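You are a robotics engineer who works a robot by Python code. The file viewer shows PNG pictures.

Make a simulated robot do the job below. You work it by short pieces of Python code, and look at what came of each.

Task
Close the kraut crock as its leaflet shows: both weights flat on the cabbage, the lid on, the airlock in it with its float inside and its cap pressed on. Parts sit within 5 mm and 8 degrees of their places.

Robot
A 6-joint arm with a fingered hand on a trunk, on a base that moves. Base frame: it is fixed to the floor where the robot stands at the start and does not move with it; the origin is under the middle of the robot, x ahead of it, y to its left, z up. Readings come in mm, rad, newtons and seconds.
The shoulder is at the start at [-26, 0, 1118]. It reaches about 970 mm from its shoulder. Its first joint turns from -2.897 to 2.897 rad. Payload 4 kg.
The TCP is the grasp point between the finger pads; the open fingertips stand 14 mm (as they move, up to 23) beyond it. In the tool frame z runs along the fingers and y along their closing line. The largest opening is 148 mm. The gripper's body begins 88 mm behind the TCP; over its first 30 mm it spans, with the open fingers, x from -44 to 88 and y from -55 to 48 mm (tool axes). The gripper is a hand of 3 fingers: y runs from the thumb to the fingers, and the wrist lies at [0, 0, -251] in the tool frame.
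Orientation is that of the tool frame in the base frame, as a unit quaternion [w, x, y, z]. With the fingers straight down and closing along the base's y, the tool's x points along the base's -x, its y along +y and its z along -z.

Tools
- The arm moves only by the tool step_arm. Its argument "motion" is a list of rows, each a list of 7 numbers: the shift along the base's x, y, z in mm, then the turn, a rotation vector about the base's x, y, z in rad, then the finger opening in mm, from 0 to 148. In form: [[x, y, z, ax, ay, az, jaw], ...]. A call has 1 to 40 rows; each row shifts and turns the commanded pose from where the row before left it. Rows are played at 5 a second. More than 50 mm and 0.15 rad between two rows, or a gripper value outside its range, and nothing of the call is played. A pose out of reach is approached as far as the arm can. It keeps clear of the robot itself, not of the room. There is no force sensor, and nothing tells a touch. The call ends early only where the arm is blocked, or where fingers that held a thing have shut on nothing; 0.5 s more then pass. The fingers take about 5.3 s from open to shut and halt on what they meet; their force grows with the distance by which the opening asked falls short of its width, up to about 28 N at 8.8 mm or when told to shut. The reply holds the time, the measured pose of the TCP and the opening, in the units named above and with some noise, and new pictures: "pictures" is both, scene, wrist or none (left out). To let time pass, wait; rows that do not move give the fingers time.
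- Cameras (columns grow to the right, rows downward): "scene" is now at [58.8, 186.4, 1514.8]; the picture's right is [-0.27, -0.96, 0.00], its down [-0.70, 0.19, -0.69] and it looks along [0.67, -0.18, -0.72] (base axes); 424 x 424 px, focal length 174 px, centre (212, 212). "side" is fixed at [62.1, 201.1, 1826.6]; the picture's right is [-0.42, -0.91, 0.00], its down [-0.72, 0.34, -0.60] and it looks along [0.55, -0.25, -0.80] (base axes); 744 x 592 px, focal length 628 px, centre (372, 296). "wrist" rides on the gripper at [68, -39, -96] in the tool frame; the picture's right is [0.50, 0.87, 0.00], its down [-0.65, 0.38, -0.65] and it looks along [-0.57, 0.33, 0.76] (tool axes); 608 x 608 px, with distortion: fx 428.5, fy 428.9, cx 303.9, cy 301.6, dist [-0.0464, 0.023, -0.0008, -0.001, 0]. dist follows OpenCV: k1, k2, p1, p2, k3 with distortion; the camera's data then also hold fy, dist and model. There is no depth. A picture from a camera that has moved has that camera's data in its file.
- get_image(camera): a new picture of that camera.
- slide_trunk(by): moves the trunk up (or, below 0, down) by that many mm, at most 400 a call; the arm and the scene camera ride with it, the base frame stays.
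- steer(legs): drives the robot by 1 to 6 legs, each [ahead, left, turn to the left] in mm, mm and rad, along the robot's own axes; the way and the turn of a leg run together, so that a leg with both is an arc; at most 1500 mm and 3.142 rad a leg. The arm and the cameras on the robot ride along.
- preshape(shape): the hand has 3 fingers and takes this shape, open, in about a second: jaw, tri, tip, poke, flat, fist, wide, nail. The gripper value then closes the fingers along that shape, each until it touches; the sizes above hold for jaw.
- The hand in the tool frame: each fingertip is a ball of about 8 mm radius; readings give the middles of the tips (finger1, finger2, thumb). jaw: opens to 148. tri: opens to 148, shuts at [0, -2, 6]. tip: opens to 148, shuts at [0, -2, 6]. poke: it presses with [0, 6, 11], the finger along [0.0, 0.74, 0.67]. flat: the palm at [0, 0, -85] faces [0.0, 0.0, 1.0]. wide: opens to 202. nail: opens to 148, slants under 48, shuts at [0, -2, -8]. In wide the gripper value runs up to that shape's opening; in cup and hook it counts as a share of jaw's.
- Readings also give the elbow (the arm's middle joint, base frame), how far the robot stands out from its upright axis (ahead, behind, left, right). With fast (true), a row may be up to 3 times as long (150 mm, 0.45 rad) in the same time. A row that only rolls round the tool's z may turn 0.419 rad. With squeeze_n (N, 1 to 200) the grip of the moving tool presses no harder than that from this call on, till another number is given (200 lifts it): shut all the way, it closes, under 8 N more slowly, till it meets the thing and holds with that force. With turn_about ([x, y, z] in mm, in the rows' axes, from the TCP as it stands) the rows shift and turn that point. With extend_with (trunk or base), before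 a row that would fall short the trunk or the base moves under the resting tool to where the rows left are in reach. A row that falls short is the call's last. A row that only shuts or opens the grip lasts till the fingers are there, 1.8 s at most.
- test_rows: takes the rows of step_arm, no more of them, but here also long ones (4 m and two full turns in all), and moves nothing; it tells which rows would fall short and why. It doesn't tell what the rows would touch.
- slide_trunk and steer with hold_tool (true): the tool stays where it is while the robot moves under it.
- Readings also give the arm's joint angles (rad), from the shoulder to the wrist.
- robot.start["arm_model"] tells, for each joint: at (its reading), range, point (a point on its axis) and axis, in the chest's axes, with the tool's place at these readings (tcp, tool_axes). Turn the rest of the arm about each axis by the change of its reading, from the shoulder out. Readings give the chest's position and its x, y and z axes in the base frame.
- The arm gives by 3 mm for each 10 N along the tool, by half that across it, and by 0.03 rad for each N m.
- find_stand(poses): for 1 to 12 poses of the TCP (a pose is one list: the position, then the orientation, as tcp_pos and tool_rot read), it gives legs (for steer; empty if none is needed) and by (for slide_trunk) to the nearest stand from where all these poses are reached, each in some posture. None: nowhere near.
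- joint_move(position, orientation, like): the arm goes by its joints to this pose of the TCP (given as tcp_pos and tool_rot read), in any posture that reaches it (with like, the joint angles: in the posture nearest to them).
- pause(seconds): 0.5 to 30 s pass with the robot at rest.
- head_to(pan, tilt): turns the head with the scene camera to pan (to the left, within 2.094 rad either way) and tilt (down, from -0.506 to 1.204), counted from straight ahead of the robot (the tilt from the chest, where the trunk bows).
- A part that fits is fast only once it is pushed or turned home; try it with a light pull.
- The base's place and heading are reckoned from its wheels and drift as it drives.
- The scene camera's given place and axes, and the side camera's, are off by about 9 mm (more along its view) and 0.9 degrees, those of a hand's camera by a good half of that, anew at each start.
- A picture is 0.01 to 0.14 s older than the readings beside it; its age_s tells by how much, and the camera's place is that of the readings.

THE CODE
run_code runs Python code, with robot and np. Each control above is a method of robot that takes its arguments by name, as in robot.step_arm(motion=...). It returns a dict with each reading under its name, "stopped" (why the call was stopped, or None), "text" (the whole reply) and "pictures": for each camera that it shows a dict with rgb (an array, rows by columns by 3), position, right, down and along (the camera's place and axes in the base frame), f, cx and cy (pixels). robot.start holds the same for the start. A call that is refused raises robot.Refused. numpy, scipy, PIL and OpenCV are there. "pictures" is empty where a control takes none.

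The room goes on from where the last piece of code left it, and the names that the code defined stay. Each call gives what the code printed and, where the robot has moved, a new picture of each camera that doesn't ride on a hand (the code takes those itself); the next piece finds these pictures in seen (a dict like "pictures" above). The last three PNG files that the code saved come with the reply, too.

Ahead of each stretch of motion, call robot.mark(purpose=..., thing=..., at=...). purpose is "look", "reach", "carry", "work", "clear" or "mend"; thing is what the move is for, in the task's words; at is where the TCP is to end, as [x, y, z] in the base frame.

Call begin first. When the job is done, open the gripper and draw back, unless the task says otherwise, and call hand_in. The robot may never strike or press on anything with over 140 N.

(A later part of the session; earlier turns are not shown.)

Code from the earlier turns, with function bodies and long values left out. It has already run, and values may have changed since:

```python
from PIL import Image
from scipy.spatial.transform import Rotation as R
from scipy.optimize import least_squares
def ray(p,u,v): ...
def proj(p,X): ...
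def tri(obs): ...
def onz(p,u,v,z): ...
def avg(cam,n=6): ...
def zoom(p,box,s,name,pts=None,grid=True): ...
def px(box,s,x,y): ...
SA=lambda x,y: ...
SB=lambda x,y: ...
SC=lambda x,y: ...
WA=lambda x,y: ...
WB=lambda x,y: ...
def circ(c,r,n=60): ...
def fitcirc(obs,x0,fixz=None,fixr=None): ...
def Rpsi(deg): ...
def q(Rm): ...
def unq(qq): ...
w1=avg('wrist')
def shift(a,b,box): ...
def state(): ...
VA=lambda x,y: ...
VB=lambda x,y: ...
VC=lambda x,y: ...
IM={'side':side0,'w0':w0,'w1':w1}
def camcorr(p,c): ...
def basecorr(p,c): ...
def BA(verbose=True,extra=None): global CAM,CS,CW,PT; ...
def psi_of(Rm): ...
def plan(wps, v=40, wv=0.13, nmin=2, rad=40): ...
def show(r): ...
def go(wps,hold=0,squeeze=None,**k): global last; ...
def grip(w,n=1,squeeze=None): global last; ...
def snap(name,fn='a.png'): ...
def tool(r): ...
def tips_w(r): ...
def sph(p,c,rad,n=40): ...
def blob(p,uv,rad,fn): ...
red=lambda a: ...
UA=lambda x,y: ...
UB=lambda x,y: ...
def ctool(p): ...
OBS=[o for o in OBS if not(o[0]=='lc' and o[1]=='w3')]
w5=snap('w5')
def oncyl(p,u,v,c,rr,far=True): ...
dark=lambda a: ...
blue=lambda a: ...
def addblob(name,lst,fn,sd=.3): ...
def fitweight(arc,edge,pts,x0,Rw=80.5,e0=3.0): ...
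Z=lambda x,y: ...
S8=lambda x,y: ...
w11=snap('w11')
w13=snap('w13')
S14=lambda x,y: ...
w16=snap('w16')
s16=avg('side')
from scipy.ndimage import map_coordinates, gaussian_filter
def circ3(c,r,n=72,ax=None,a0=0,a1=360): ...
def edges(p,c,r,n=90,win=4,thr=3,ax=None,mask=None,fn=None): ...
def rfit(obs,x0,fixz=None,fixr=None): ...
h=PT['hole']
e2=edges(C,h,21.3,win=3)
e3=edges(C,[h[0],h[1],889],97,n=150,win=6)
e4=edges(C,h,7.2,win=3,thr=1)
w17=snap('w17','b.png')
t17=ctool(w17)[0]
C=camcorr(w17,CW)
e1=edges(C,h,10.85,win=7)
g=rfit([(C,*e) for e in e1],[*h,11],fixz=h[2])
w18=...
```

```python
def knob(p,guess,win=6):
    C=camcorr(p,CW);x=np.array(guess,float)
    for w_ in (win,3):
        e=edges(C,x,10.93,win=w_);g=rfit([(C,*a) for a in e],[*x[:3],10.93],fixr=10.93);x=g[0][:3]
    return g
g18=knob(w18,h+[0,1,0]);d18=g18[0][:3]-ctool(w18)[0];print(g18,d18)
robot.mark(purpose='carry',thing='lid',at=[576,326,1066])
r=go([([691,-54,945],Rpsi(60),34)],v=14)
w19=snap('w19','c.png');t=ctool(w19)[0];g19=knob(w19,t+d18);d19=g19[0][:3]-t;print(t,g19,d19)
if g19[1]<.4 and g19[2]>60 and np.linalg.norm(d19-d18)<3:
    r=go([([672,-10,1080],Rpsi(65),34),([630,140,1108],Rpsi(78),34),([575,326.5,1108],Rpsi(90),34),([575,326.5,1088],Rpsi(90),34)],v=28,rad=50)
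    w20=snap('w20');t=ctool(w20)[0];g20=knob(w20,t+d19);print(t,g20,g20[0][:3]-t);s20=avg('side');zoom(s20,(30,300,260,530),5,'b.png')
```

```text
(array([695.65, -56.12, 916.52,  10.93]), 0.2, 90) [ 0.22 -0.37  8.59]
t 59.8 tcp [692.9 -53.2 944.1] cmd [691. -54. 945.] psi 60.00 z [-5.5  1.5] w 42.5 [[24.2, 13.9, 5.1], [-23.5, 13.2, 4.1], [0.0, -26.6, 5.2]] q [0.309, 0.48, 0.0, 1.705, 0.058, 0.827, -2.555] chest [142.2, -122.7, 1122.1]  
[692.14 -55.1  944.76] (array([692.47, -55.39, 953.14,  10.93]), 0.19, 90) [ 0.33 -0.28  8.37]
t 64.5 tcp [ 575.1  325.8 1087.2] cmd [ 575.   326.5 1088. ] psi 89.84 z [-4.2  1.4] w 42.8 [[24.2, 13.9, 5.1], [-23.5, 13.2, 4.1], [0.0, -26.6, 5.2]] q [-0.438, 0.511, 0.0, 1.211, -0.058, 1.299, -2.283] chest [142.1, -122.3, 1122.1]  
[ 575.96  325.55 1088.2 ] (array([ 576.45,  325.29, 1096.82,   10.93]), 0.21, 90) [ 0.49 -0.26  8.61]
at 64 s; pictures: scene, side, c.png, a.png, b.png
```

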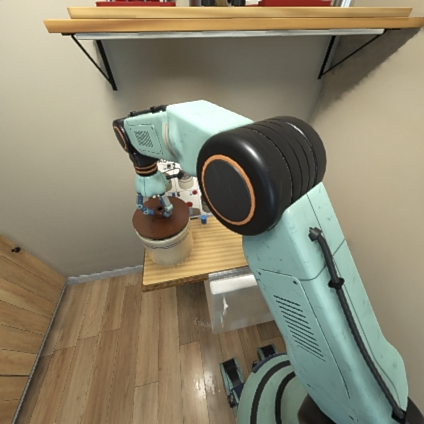

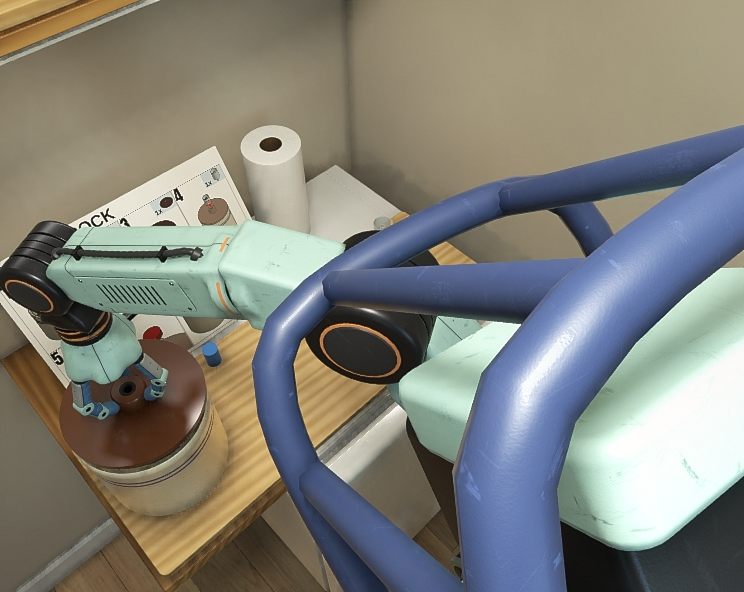

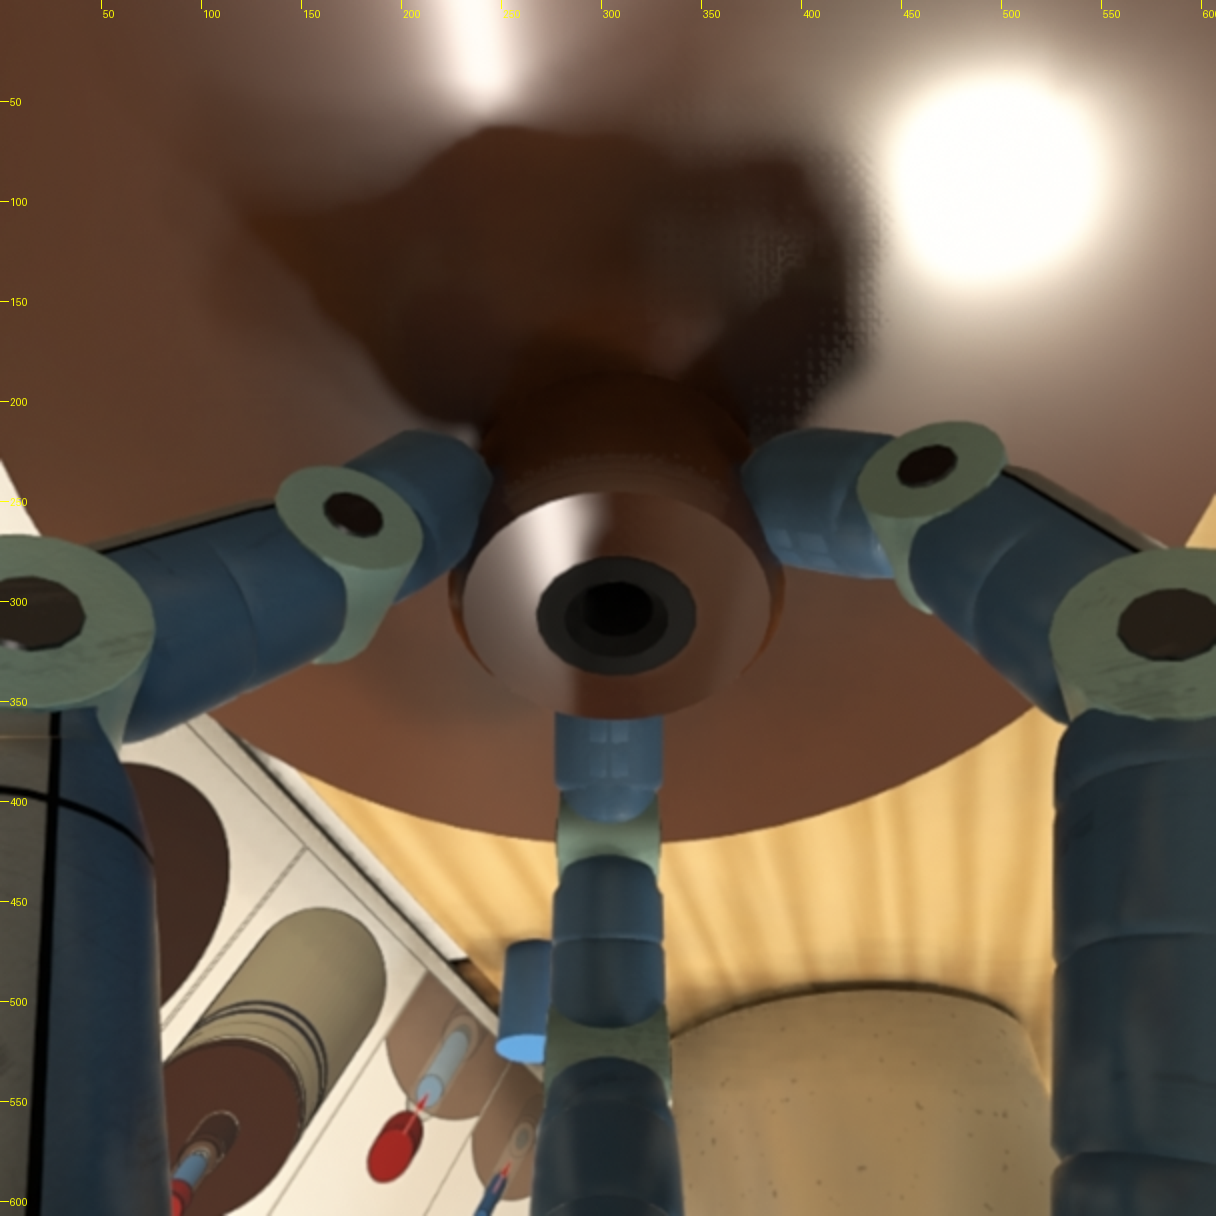

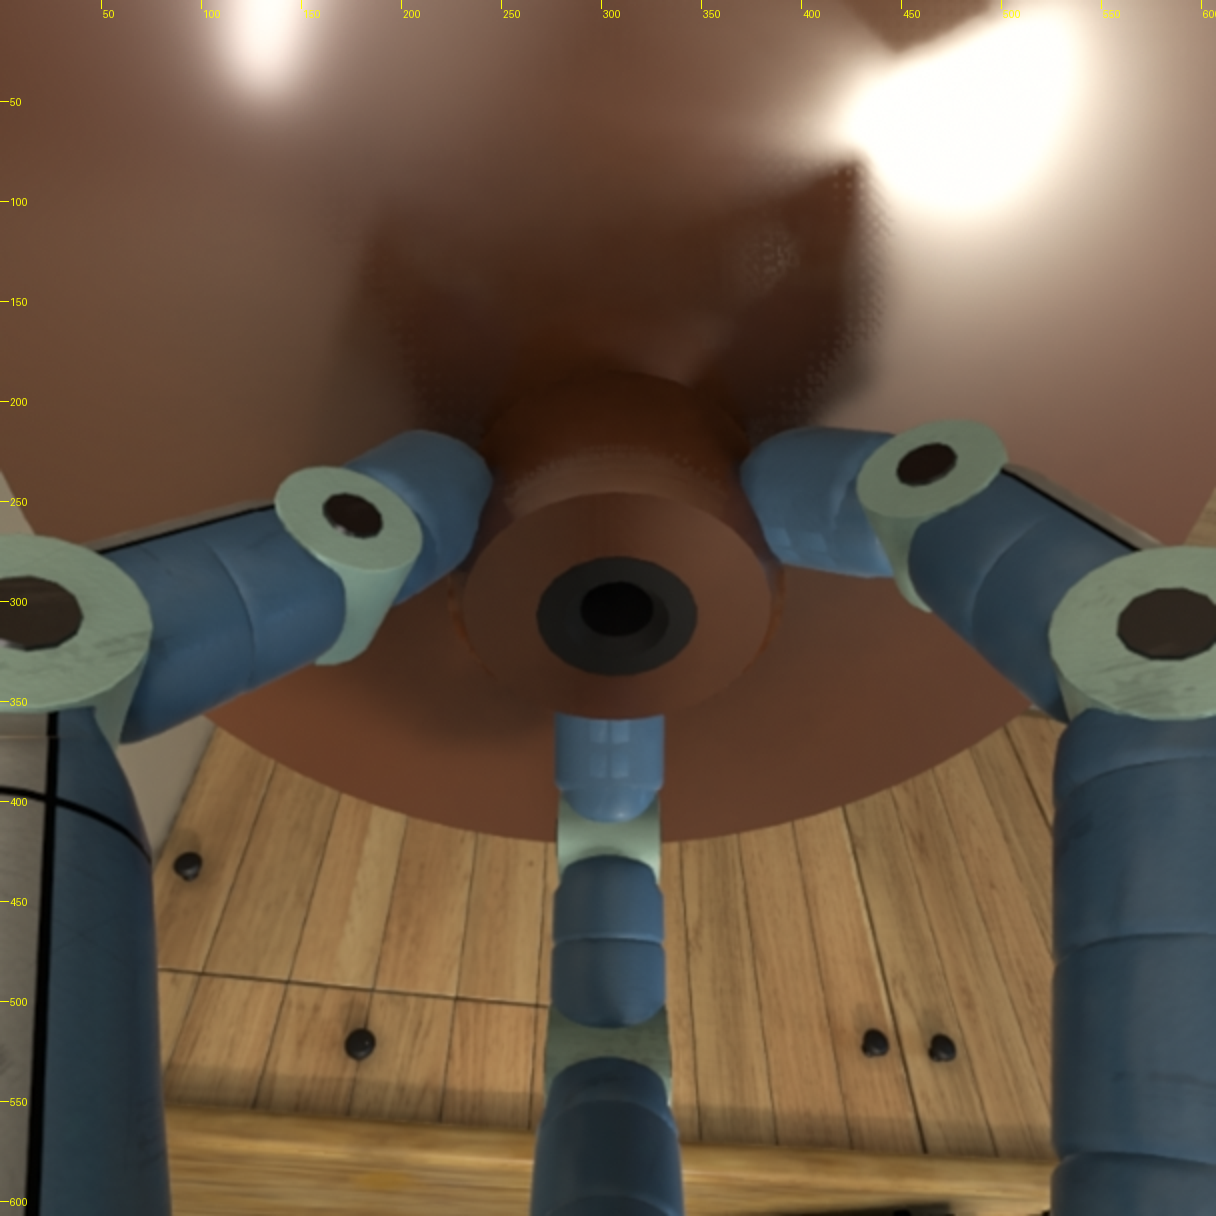

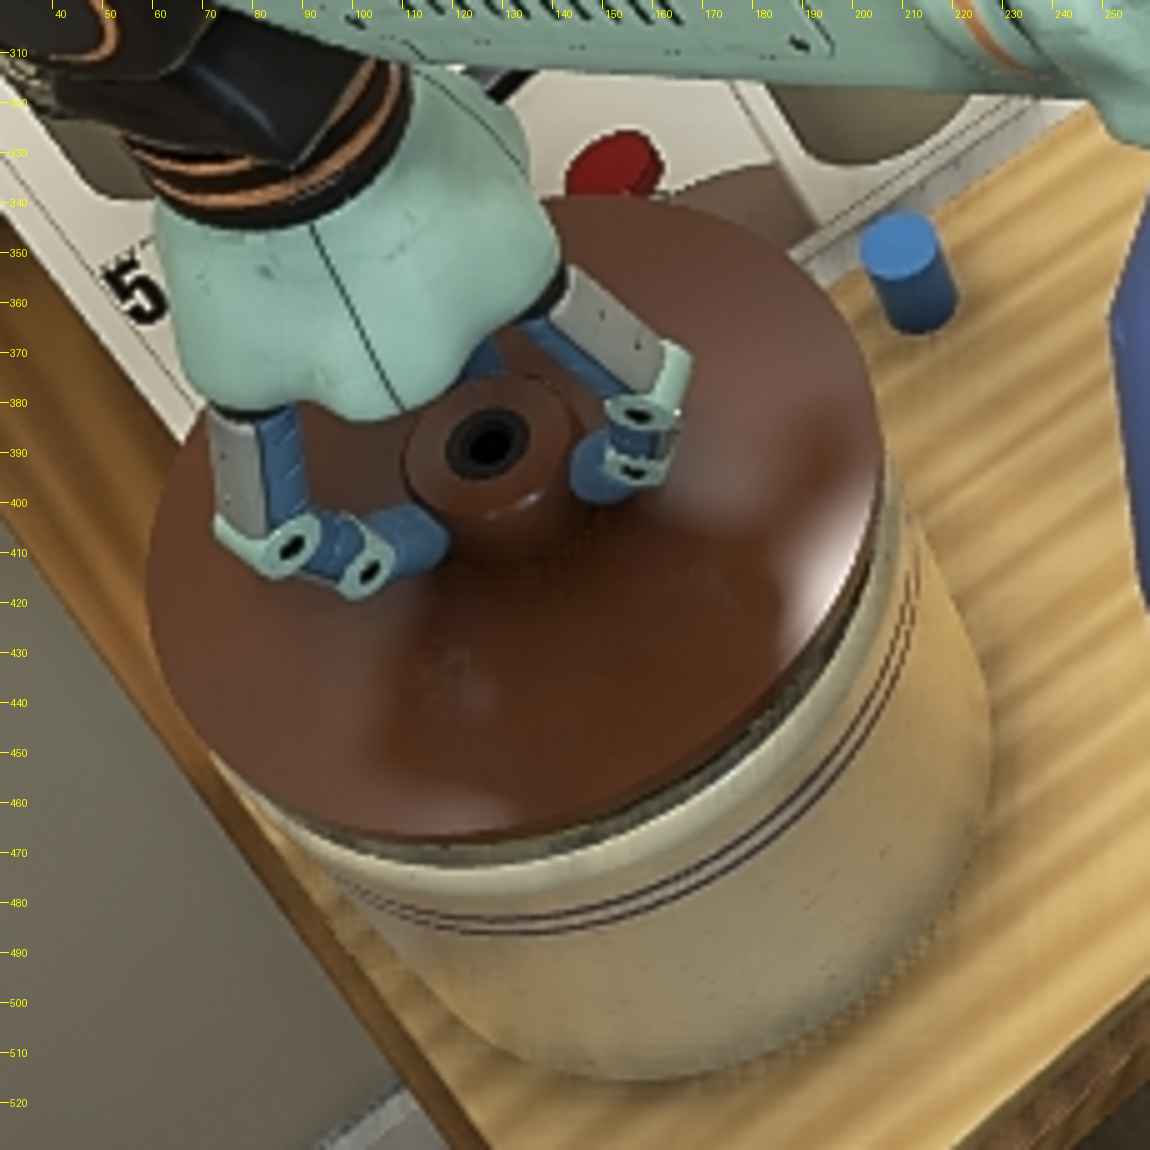

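```python
def sidecam(p): o=dict(CAM['side']);o['rgb']=p['rgb'];return o
Cs=sidecam(s20)
e=edges(Cs,[576.4,325.3,1070],96,n=150,win=2.5);print('lid',rfit([(Cs,*a) for a in e],[576,325,1070,96],fixz=1070))
e2=edges(Cs,[576.4,325.3,1096.3],11,n=40,win=2.5);print('grom',rfit([(Cs,*a) for a in e2],[576,325,1096,11],fixz=1096.3))
zoom(s20,(30,300,260,530),5,'b.png',e+e2)
Cs=sidecam(s16)
e=edges(Cs,[576.4,325.3,1039],85.7,n=150,win=2);print('rim',rfit([(Cs,*a) for a in e],[576,325,1039,86],fixz=1039))
zoom(s16,(30,300,260,530),5,'a.png',e)
```

```text
lid (array([ 575.07,  324.08, 1070.  ,   97.21]), 0.1, 119)
grom (array([ 575.54,  324.02, 1096.3 ,   10.91]), 0.04, 40)
rim (array([ 574.73,  326.03, 1039.  ,   86.21]), 0.1, 148)
at 64 s; pictures: b.png, a.png
```

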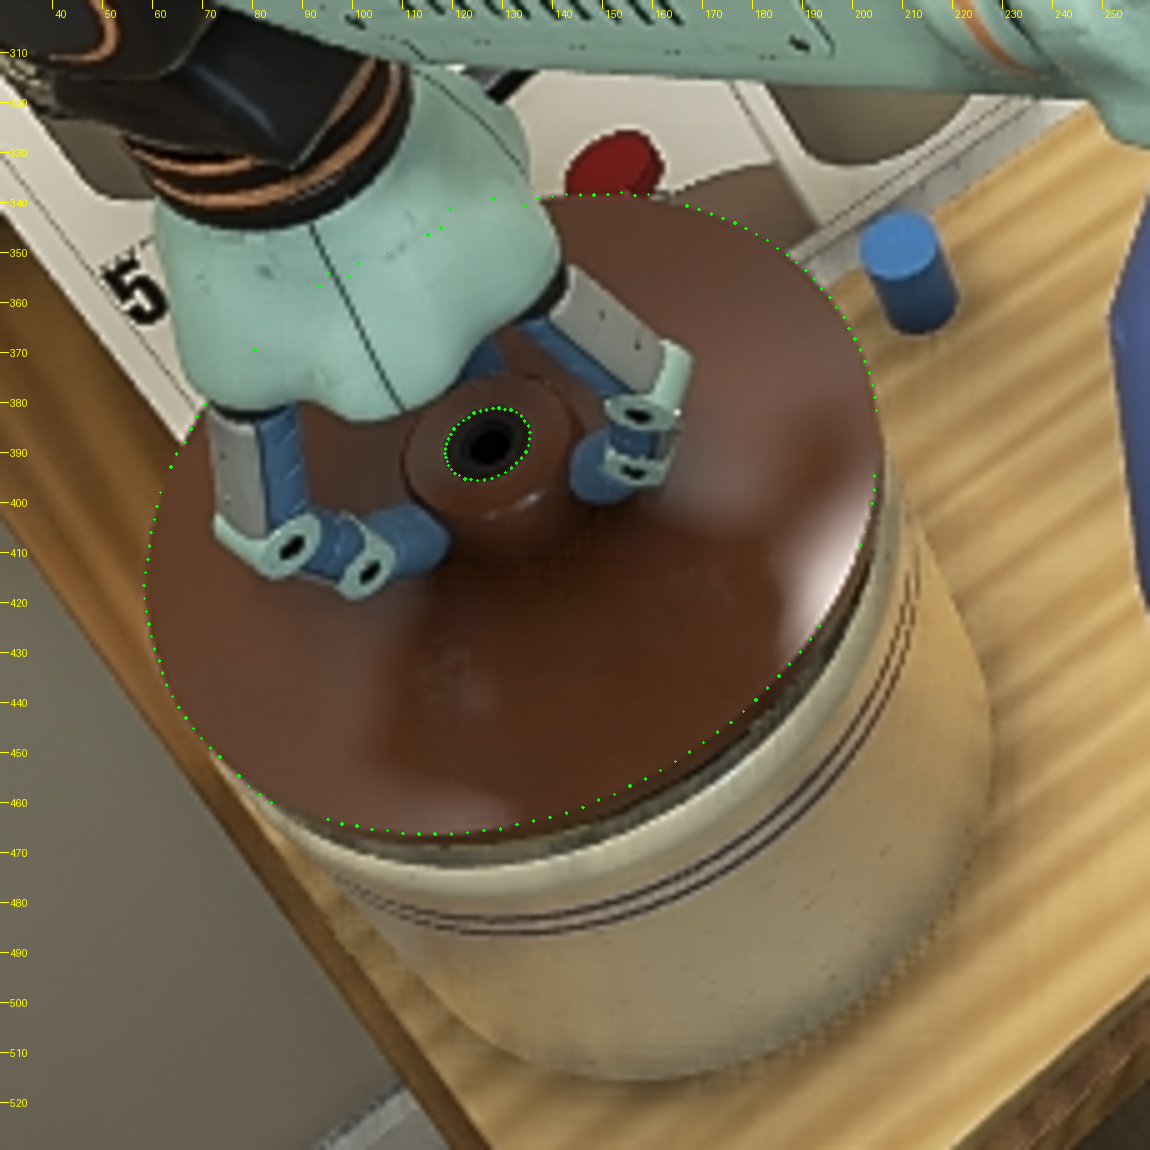

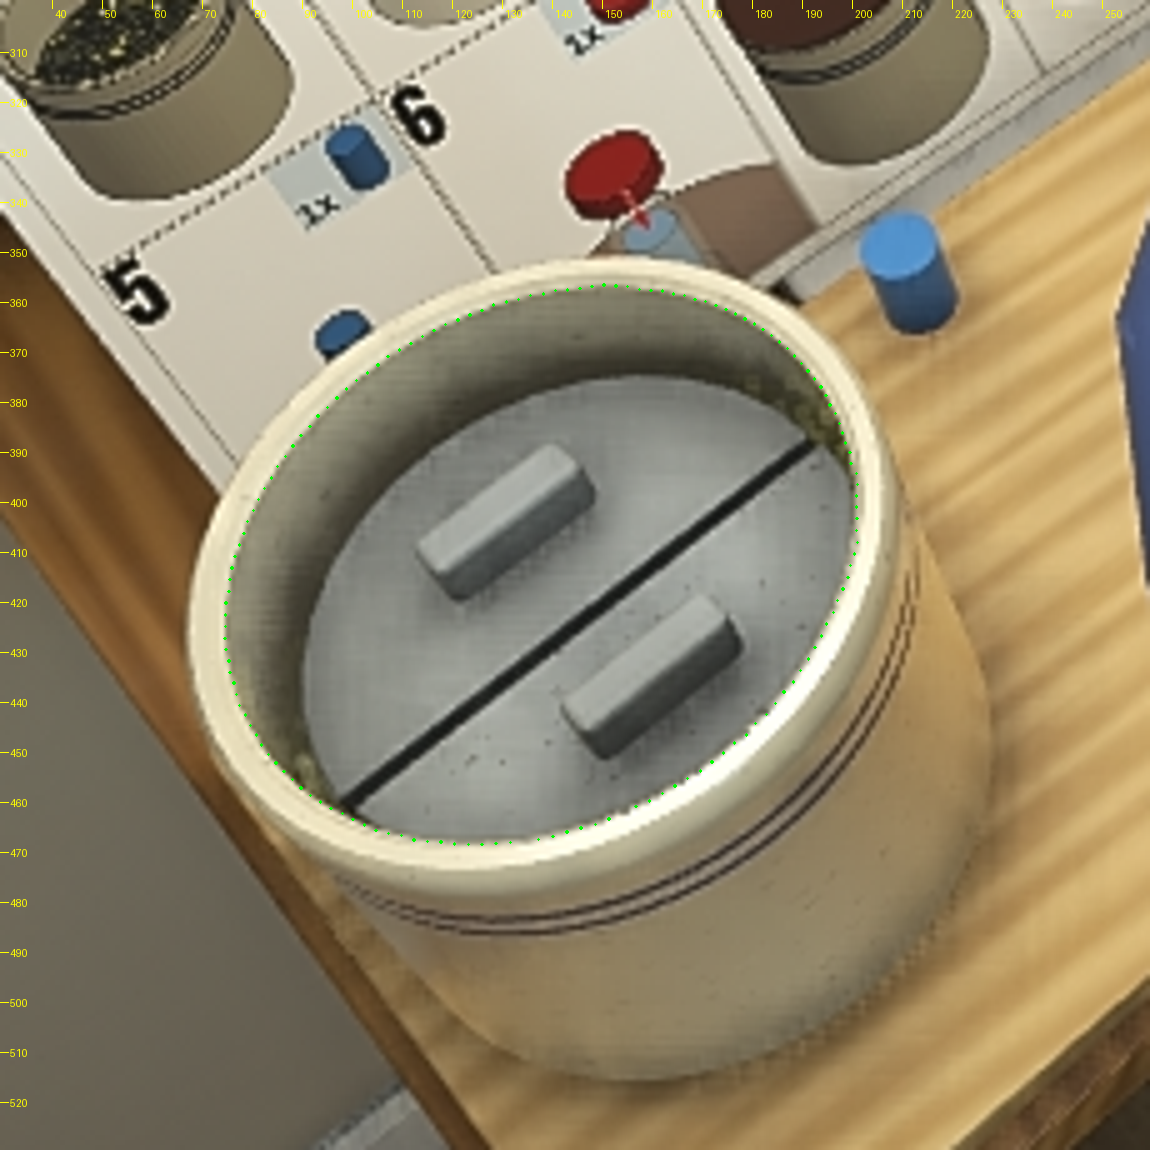

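```python
r=go([([574.2,328.3,1081],Rpsi(90),34),([574.2,328.3,1063.5],Rpsi(90),34)],v=7,rad=3)
w21=snap('w21');t=ctool(w21)[0];g21=knob(w21,t+d19);print(t,g21,g21[0][:3]-t);s21=avg('side');zoom(s21,(30,300,260,530),5,'b.png')
```

```text
t 66.0 tcp [ 575.2  327.8 1067.2] cmd [ 574.2  328.3 1063.5] psi 89.84 z [-5.7  2.8] w 43.5 [[24.2, 13.9, 5.1], [-23.5, 13.2, 4.1], [0.0, -26.5, 3.7]] q [-0.44, 0.527, 0.0, 1.241, -0.058, 1.25, -2.279] chest [141.6, -122.7, 1122.2]  
[ 574.86  328.53 1068.39] (array([ 575.3 ,  328.31, 1077.76,   10.93]), 0.2, 90) [ 0.43 -0.22  9.37]
at 66 s; pictures: scene, side, a.png, b.png
```

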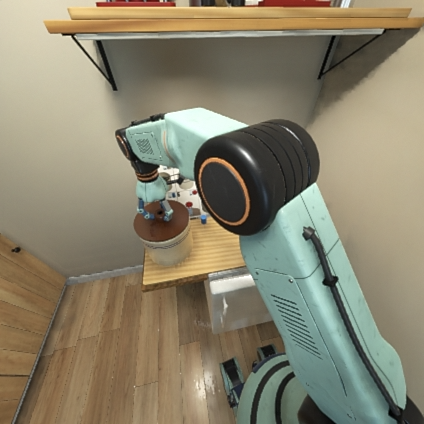

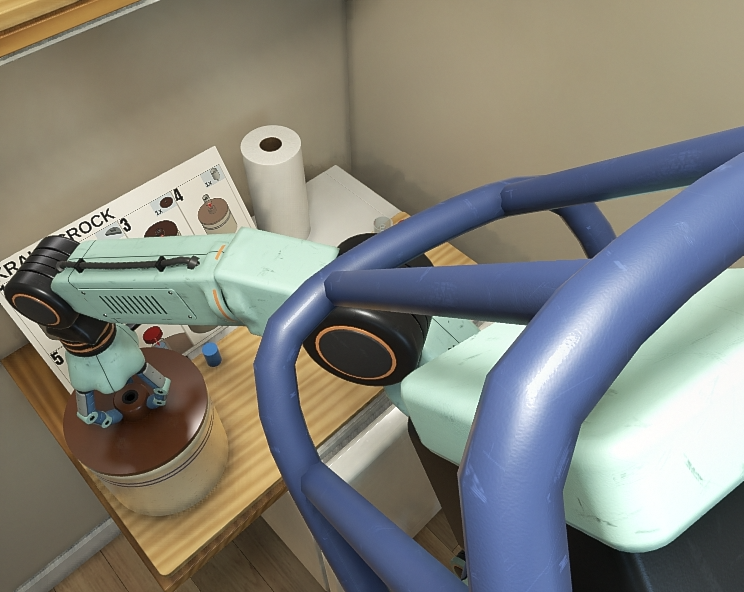

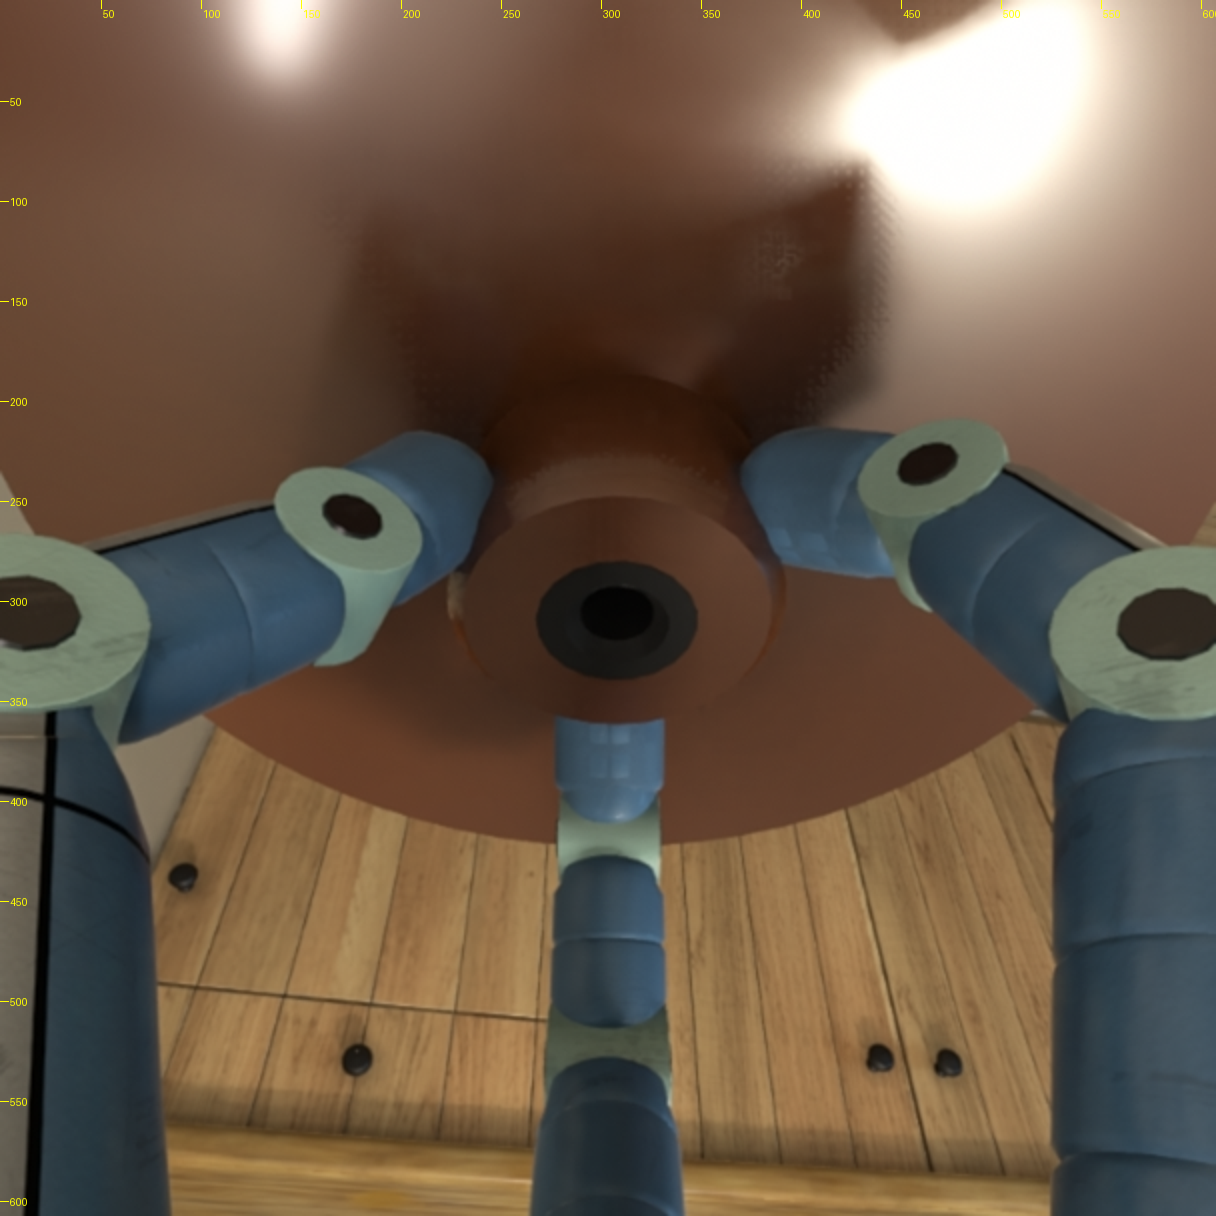

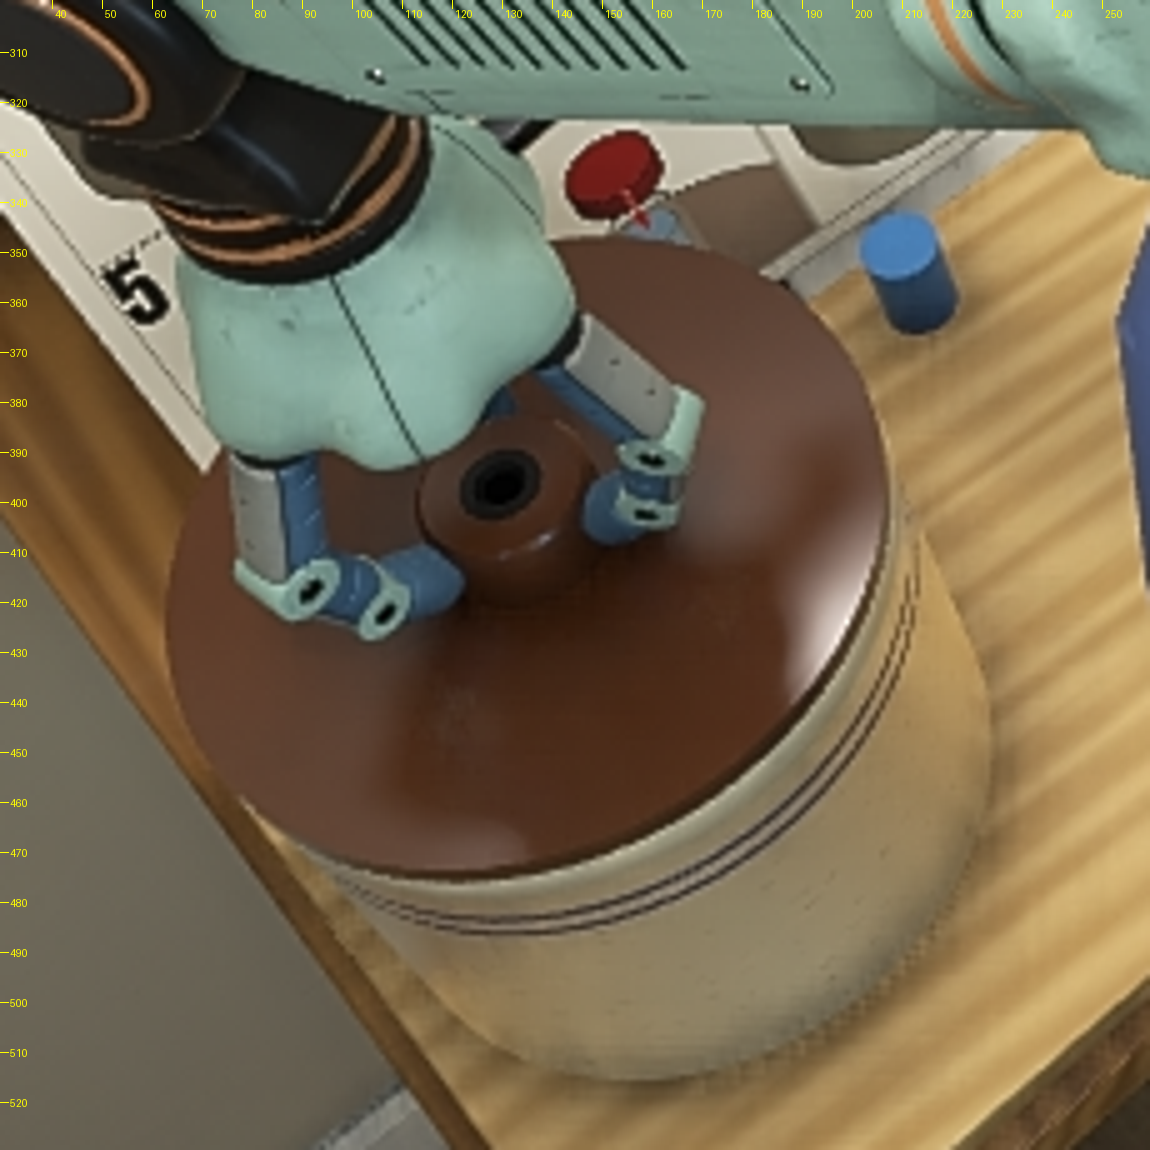

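```python
Cs=sidecam(s21)
e2=edges(Cs,[575.4,327.3,1077],11,n=40,win=2.5);print('grom',rfit([(Cs,*a) for a in e2],[576,325,1096,11],fixz=1077))
# rim top: inner edge of the flat top
ob=[(CAM['w15'],u,v) for u,v in [(589,0),(600,62),(604,125),(598,190),(583,250),(556,303)]]+[(CAM['w9'],u,v) for u,v in [(595,0),(605,60),(590,250),(560,303)]]
ob2=[(CAM['w15'],u,v) for u,v in [(607,253),(571,318),(470,420),(400,461),(346,479),(278,493),(210,497),(106,487)]]+[(CAM['w9'],u,v) for u,v in [(607,268),(577,320),(470,422),(400,464),(345,482),(277,496),(210,499),(106,490)]]+[(CAM['w8'],u,v) for u,v in [(0,228),(42,268)]]+[(CAM['w14'],u,v) for u,v in [(0,242),(35,274)]]
print('rim outer top',fitcirc(ob2,[576,326,1043,94]))
for k in ['w2','w3','w5','w6']: CAM.setdefault(k,camcorr(IM[k],CW))
ob=[];E={}
for k in ['w4','w5','w6','w7','w1','side']:
    E[k]=edges(CAM[k],PT['airtop'],17.8,n=60,win=4 if k not in('w1','side') else 2,thr=1.5);ob+=[(CAM[k],*a) for a in E[k]]
print('air top',rfit(ob,[*PT['airtop'],18]))
A4=lambda x,y:px((130,295),6,x,y);C=CAM['w4']
top=[(C,*A4(*q_)) for q_ in [(140,1015),(200,940),(340,911),(500,922),(640,995),(680,1070),(620,1145),(470,1175),(300,1150),(180,1085)]]
print(fitcirc(top,[826,-178,952,18],fixz=952))
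hold=[(C,*A4(*q_)) for q_ in [(268,450),(320,355),(480,311),(640,340),(750,420),(782,500)]]
bot=[(C,*A4(*q_)) for q_ in [(300,440),(370,360),(490,335),(630,360),(730,440)]]
for z in [898,902,906]: print(fitcirc(hold,[826,-178,z,20],fixz=z)[0],fitcirc(bot,[826,-178,z,18],fixz=z,fixr=17.8)[0])
def onaxis(p,u,v,c):
    o,d=ray(p,u,v);t=(np.array(c[:2])-o[:2])@d[:2]/(d[:2]@d[:2]);return o+t*d
print('tube top',onaxis(C,*A4(434,948),PT['airtop']),onaxis(C,*A4(370,940),PT['airtop']),onaxis(C,*A4(500,955),PT['airtop']))
CAM['w11']=camcorr(w11,CW);CAM['w13']=camcorr(w13,CW)
ob=[]
for k in ['w10','w11','w13','w1','side']: ob+=[(CAM[k],*a) for a in edges(CAM[k],PT['float'],13.3,n=50,win=5 if k not in('w1','side') else 2)]
print('float',rfit(ob,[*PT['float'],13]))
print('float bottom',oncyl(CAM['w11'],156,371.5,PT['float'],13.2,False),oncyl(CAM['w10'],183,317,PT['float'],13.2,False))
ob=[]
for k in ['w2','w3','w1','w0','side']: ob+=[(CAM[k],*a) for a in edges(CAM[k],PT['cap'],21.5,n=50,win=4 if k in('w2','w3') else 2,fn=lambda a:np.minimum(a[...,0],190)-1.0*np.clip(a[...,1],45,140))]
print('cap',rfit(ob,[*PT['cap'],21]))
print('cap bottom',oncyl(CAM['w3'],172,381,PT['cap'],21.5,False),oncyl(CAM['w2'],185,290,PT['cap'],21.5,False))
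zoom(w5,(100,360,280,600),5,'a.png')
im=Image.fromarray(w1['rgb']).crop((215,405,305,505)).rotate(180).resize((900,1000),Image.BICUBIC);im.save('b.png')
im=Image.fromarray(w13['rgb']).crop((80,380,290,600)).rotate(180).resize((1050,1100),Image.BICUBIC);im.save('c.png')
```

```text
grom (array([ 574.91,  326.76, 1077.  ,   10.84]), 0.04, 40)
rim outer top (array([ 576.49,  327.02, 1041.26,   93.94]), np.float64(1.1109169986307634))
air top (array([ 826.65, -177.86,  952.01,   18.45]), 0.93, 343)
(array([ 826.64, -176.36,  952.  ,   19.82]), np.float64(0.3267129249802909))
[ 828.45 -175.42  898.     22.63] [ 826.74 -177.14  898.     17.8 ]
[ 823.94 -177.98  902.     22.  ] [ 822.7  -179.23  902.     17.8 ]
[ 819.42 -180.54  906.     21.37] [ 818.66 -181.31  906.     17.8 ]
tube top [ 825.32 -177.17  944.64] [ 827.57 -181.32  944.78] [ 822.77 -173.    944.54]
float (array([723.35, 209.08, 907.65,  13.67]), 0.43, 246)
float bottom [715.83 196.6  870.37] [712.19 199.66 872.7 ]
cap (array([ 854.77, -248.89,  883.06,   22.35]), 0.24, 220)
cap bottom [ 833.85 -247.49  869.42] [ 834.28 -253.82  870.83]
at 66 s; pictures: a.png, b.png, c.png
```

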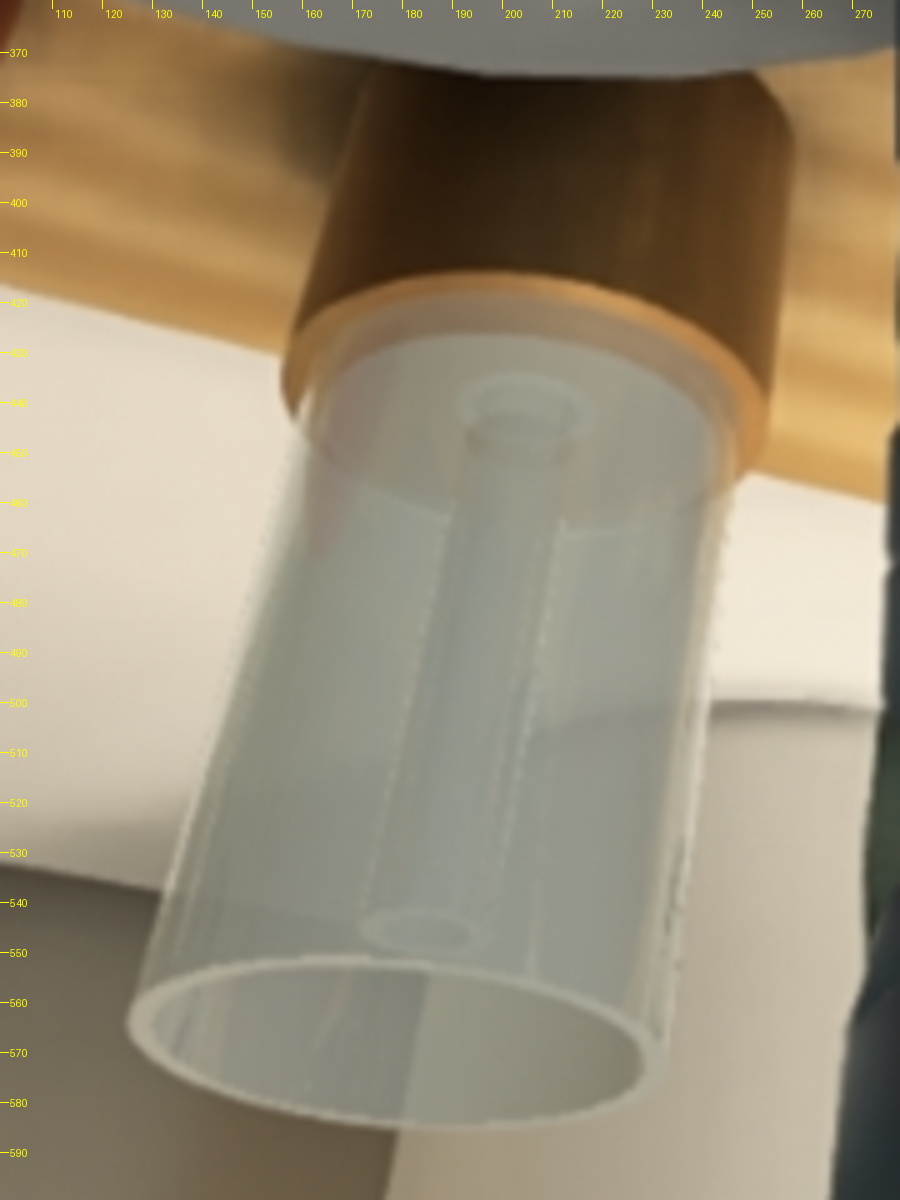

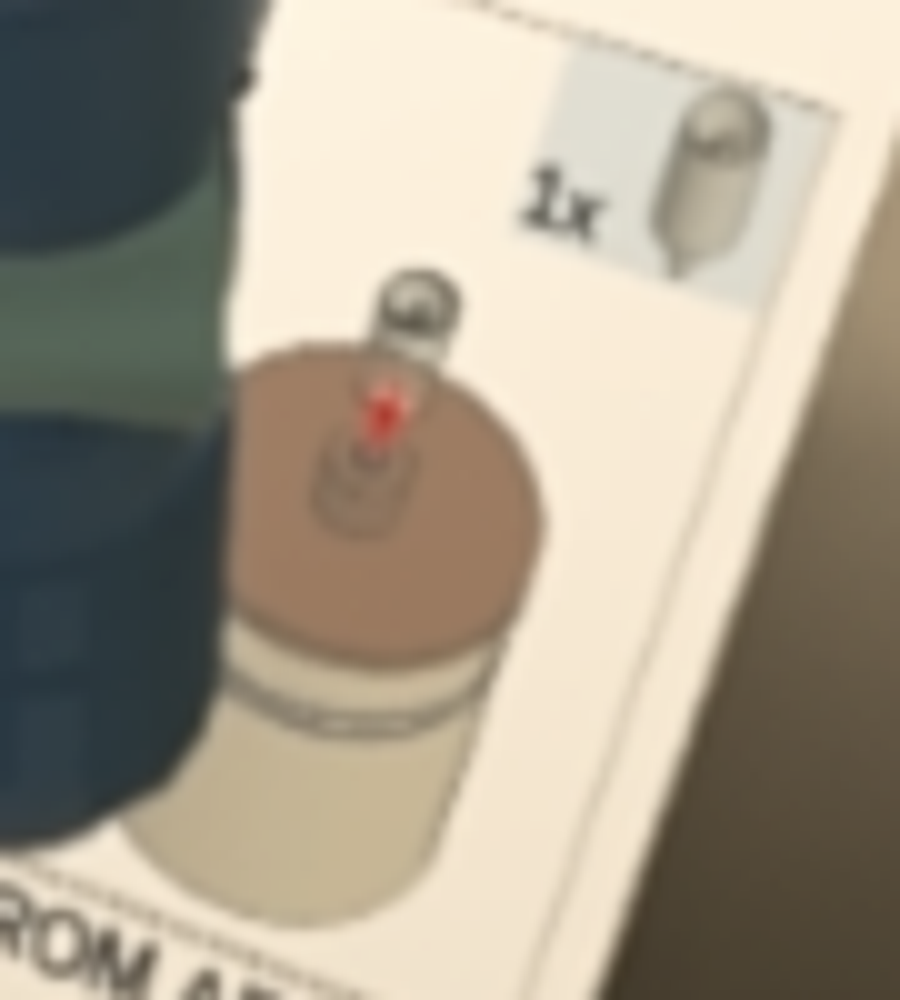

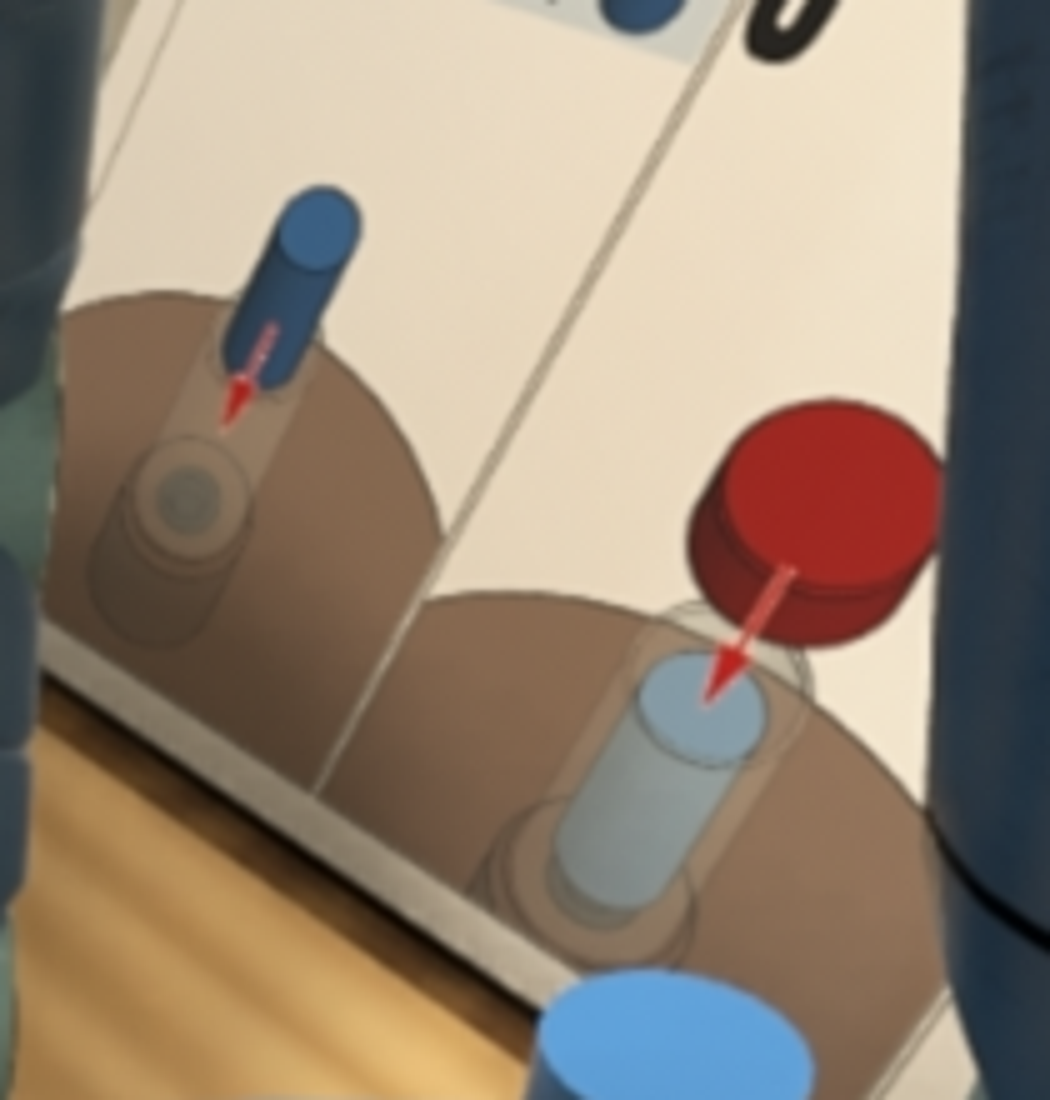

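```python
robot.mark(purpose='clear',thing='lid',at=[575,328,1115])
r=grip(60,1)
w22=snap('w22','c.png');t=ctool(w22)[0];g22=knob(w22,[575.3,328,1077],win=8);print(t,g22)
robot.mark(purpose='reach',thing='airlock',at=[826,-177,932])
r=go([([575,327,1125],Rpsi(89),60),([650,190,1120],Rpsi(74),60),([825,-177,1030],Rpsi(40),60),([825,-177,985],Rpsi(40),60)],v=36,rad=36)
w23=snap('w23');print(ctool(w23)[0]);s23=avg('side');zoom(s23,(30,300,260,530),5,'b.png')
```

```text
t 67.0 tcp [ 575.6  327.9 1063.5] cmd [ 574.2  328.3 1063.5] psi 89.84 z [-4.2  1.4] w 59.4 [[32.7, 18.7, 5.7], [-32.7, 18.2, 5.3], [-0.4, -38.2, 6.1]] q [-0.44, 0.531, 0.0, 1.248, -0.058, 1.241, -2.278] chest [141.7, -122.8, 1122.1]  
[ 575.68  327.42 1063.81] (array([ 576.17,  327.35, 1077.33,   10.93]), 0.18, 90)
t 71.6 tcp [ 824.9 -175.1  986.3] cmd [ 825. -177.  985.] psi 39.99 z [-6.3 -0.2] w 60.1 [[32.7, 18.7, 5.7], [-32.7, 17.9, 5.8], [-0.4, -38.2, 6.1]] q [0.525, 0.801, 0.0, 0.986, 0.073, 1.239, -2.409] chest [141.9, -122.7, 1122.1]  
[ 826.52 -177.03  984.63]
at 72 s; pictures: scene, side, c.png, a.png, b.png
```

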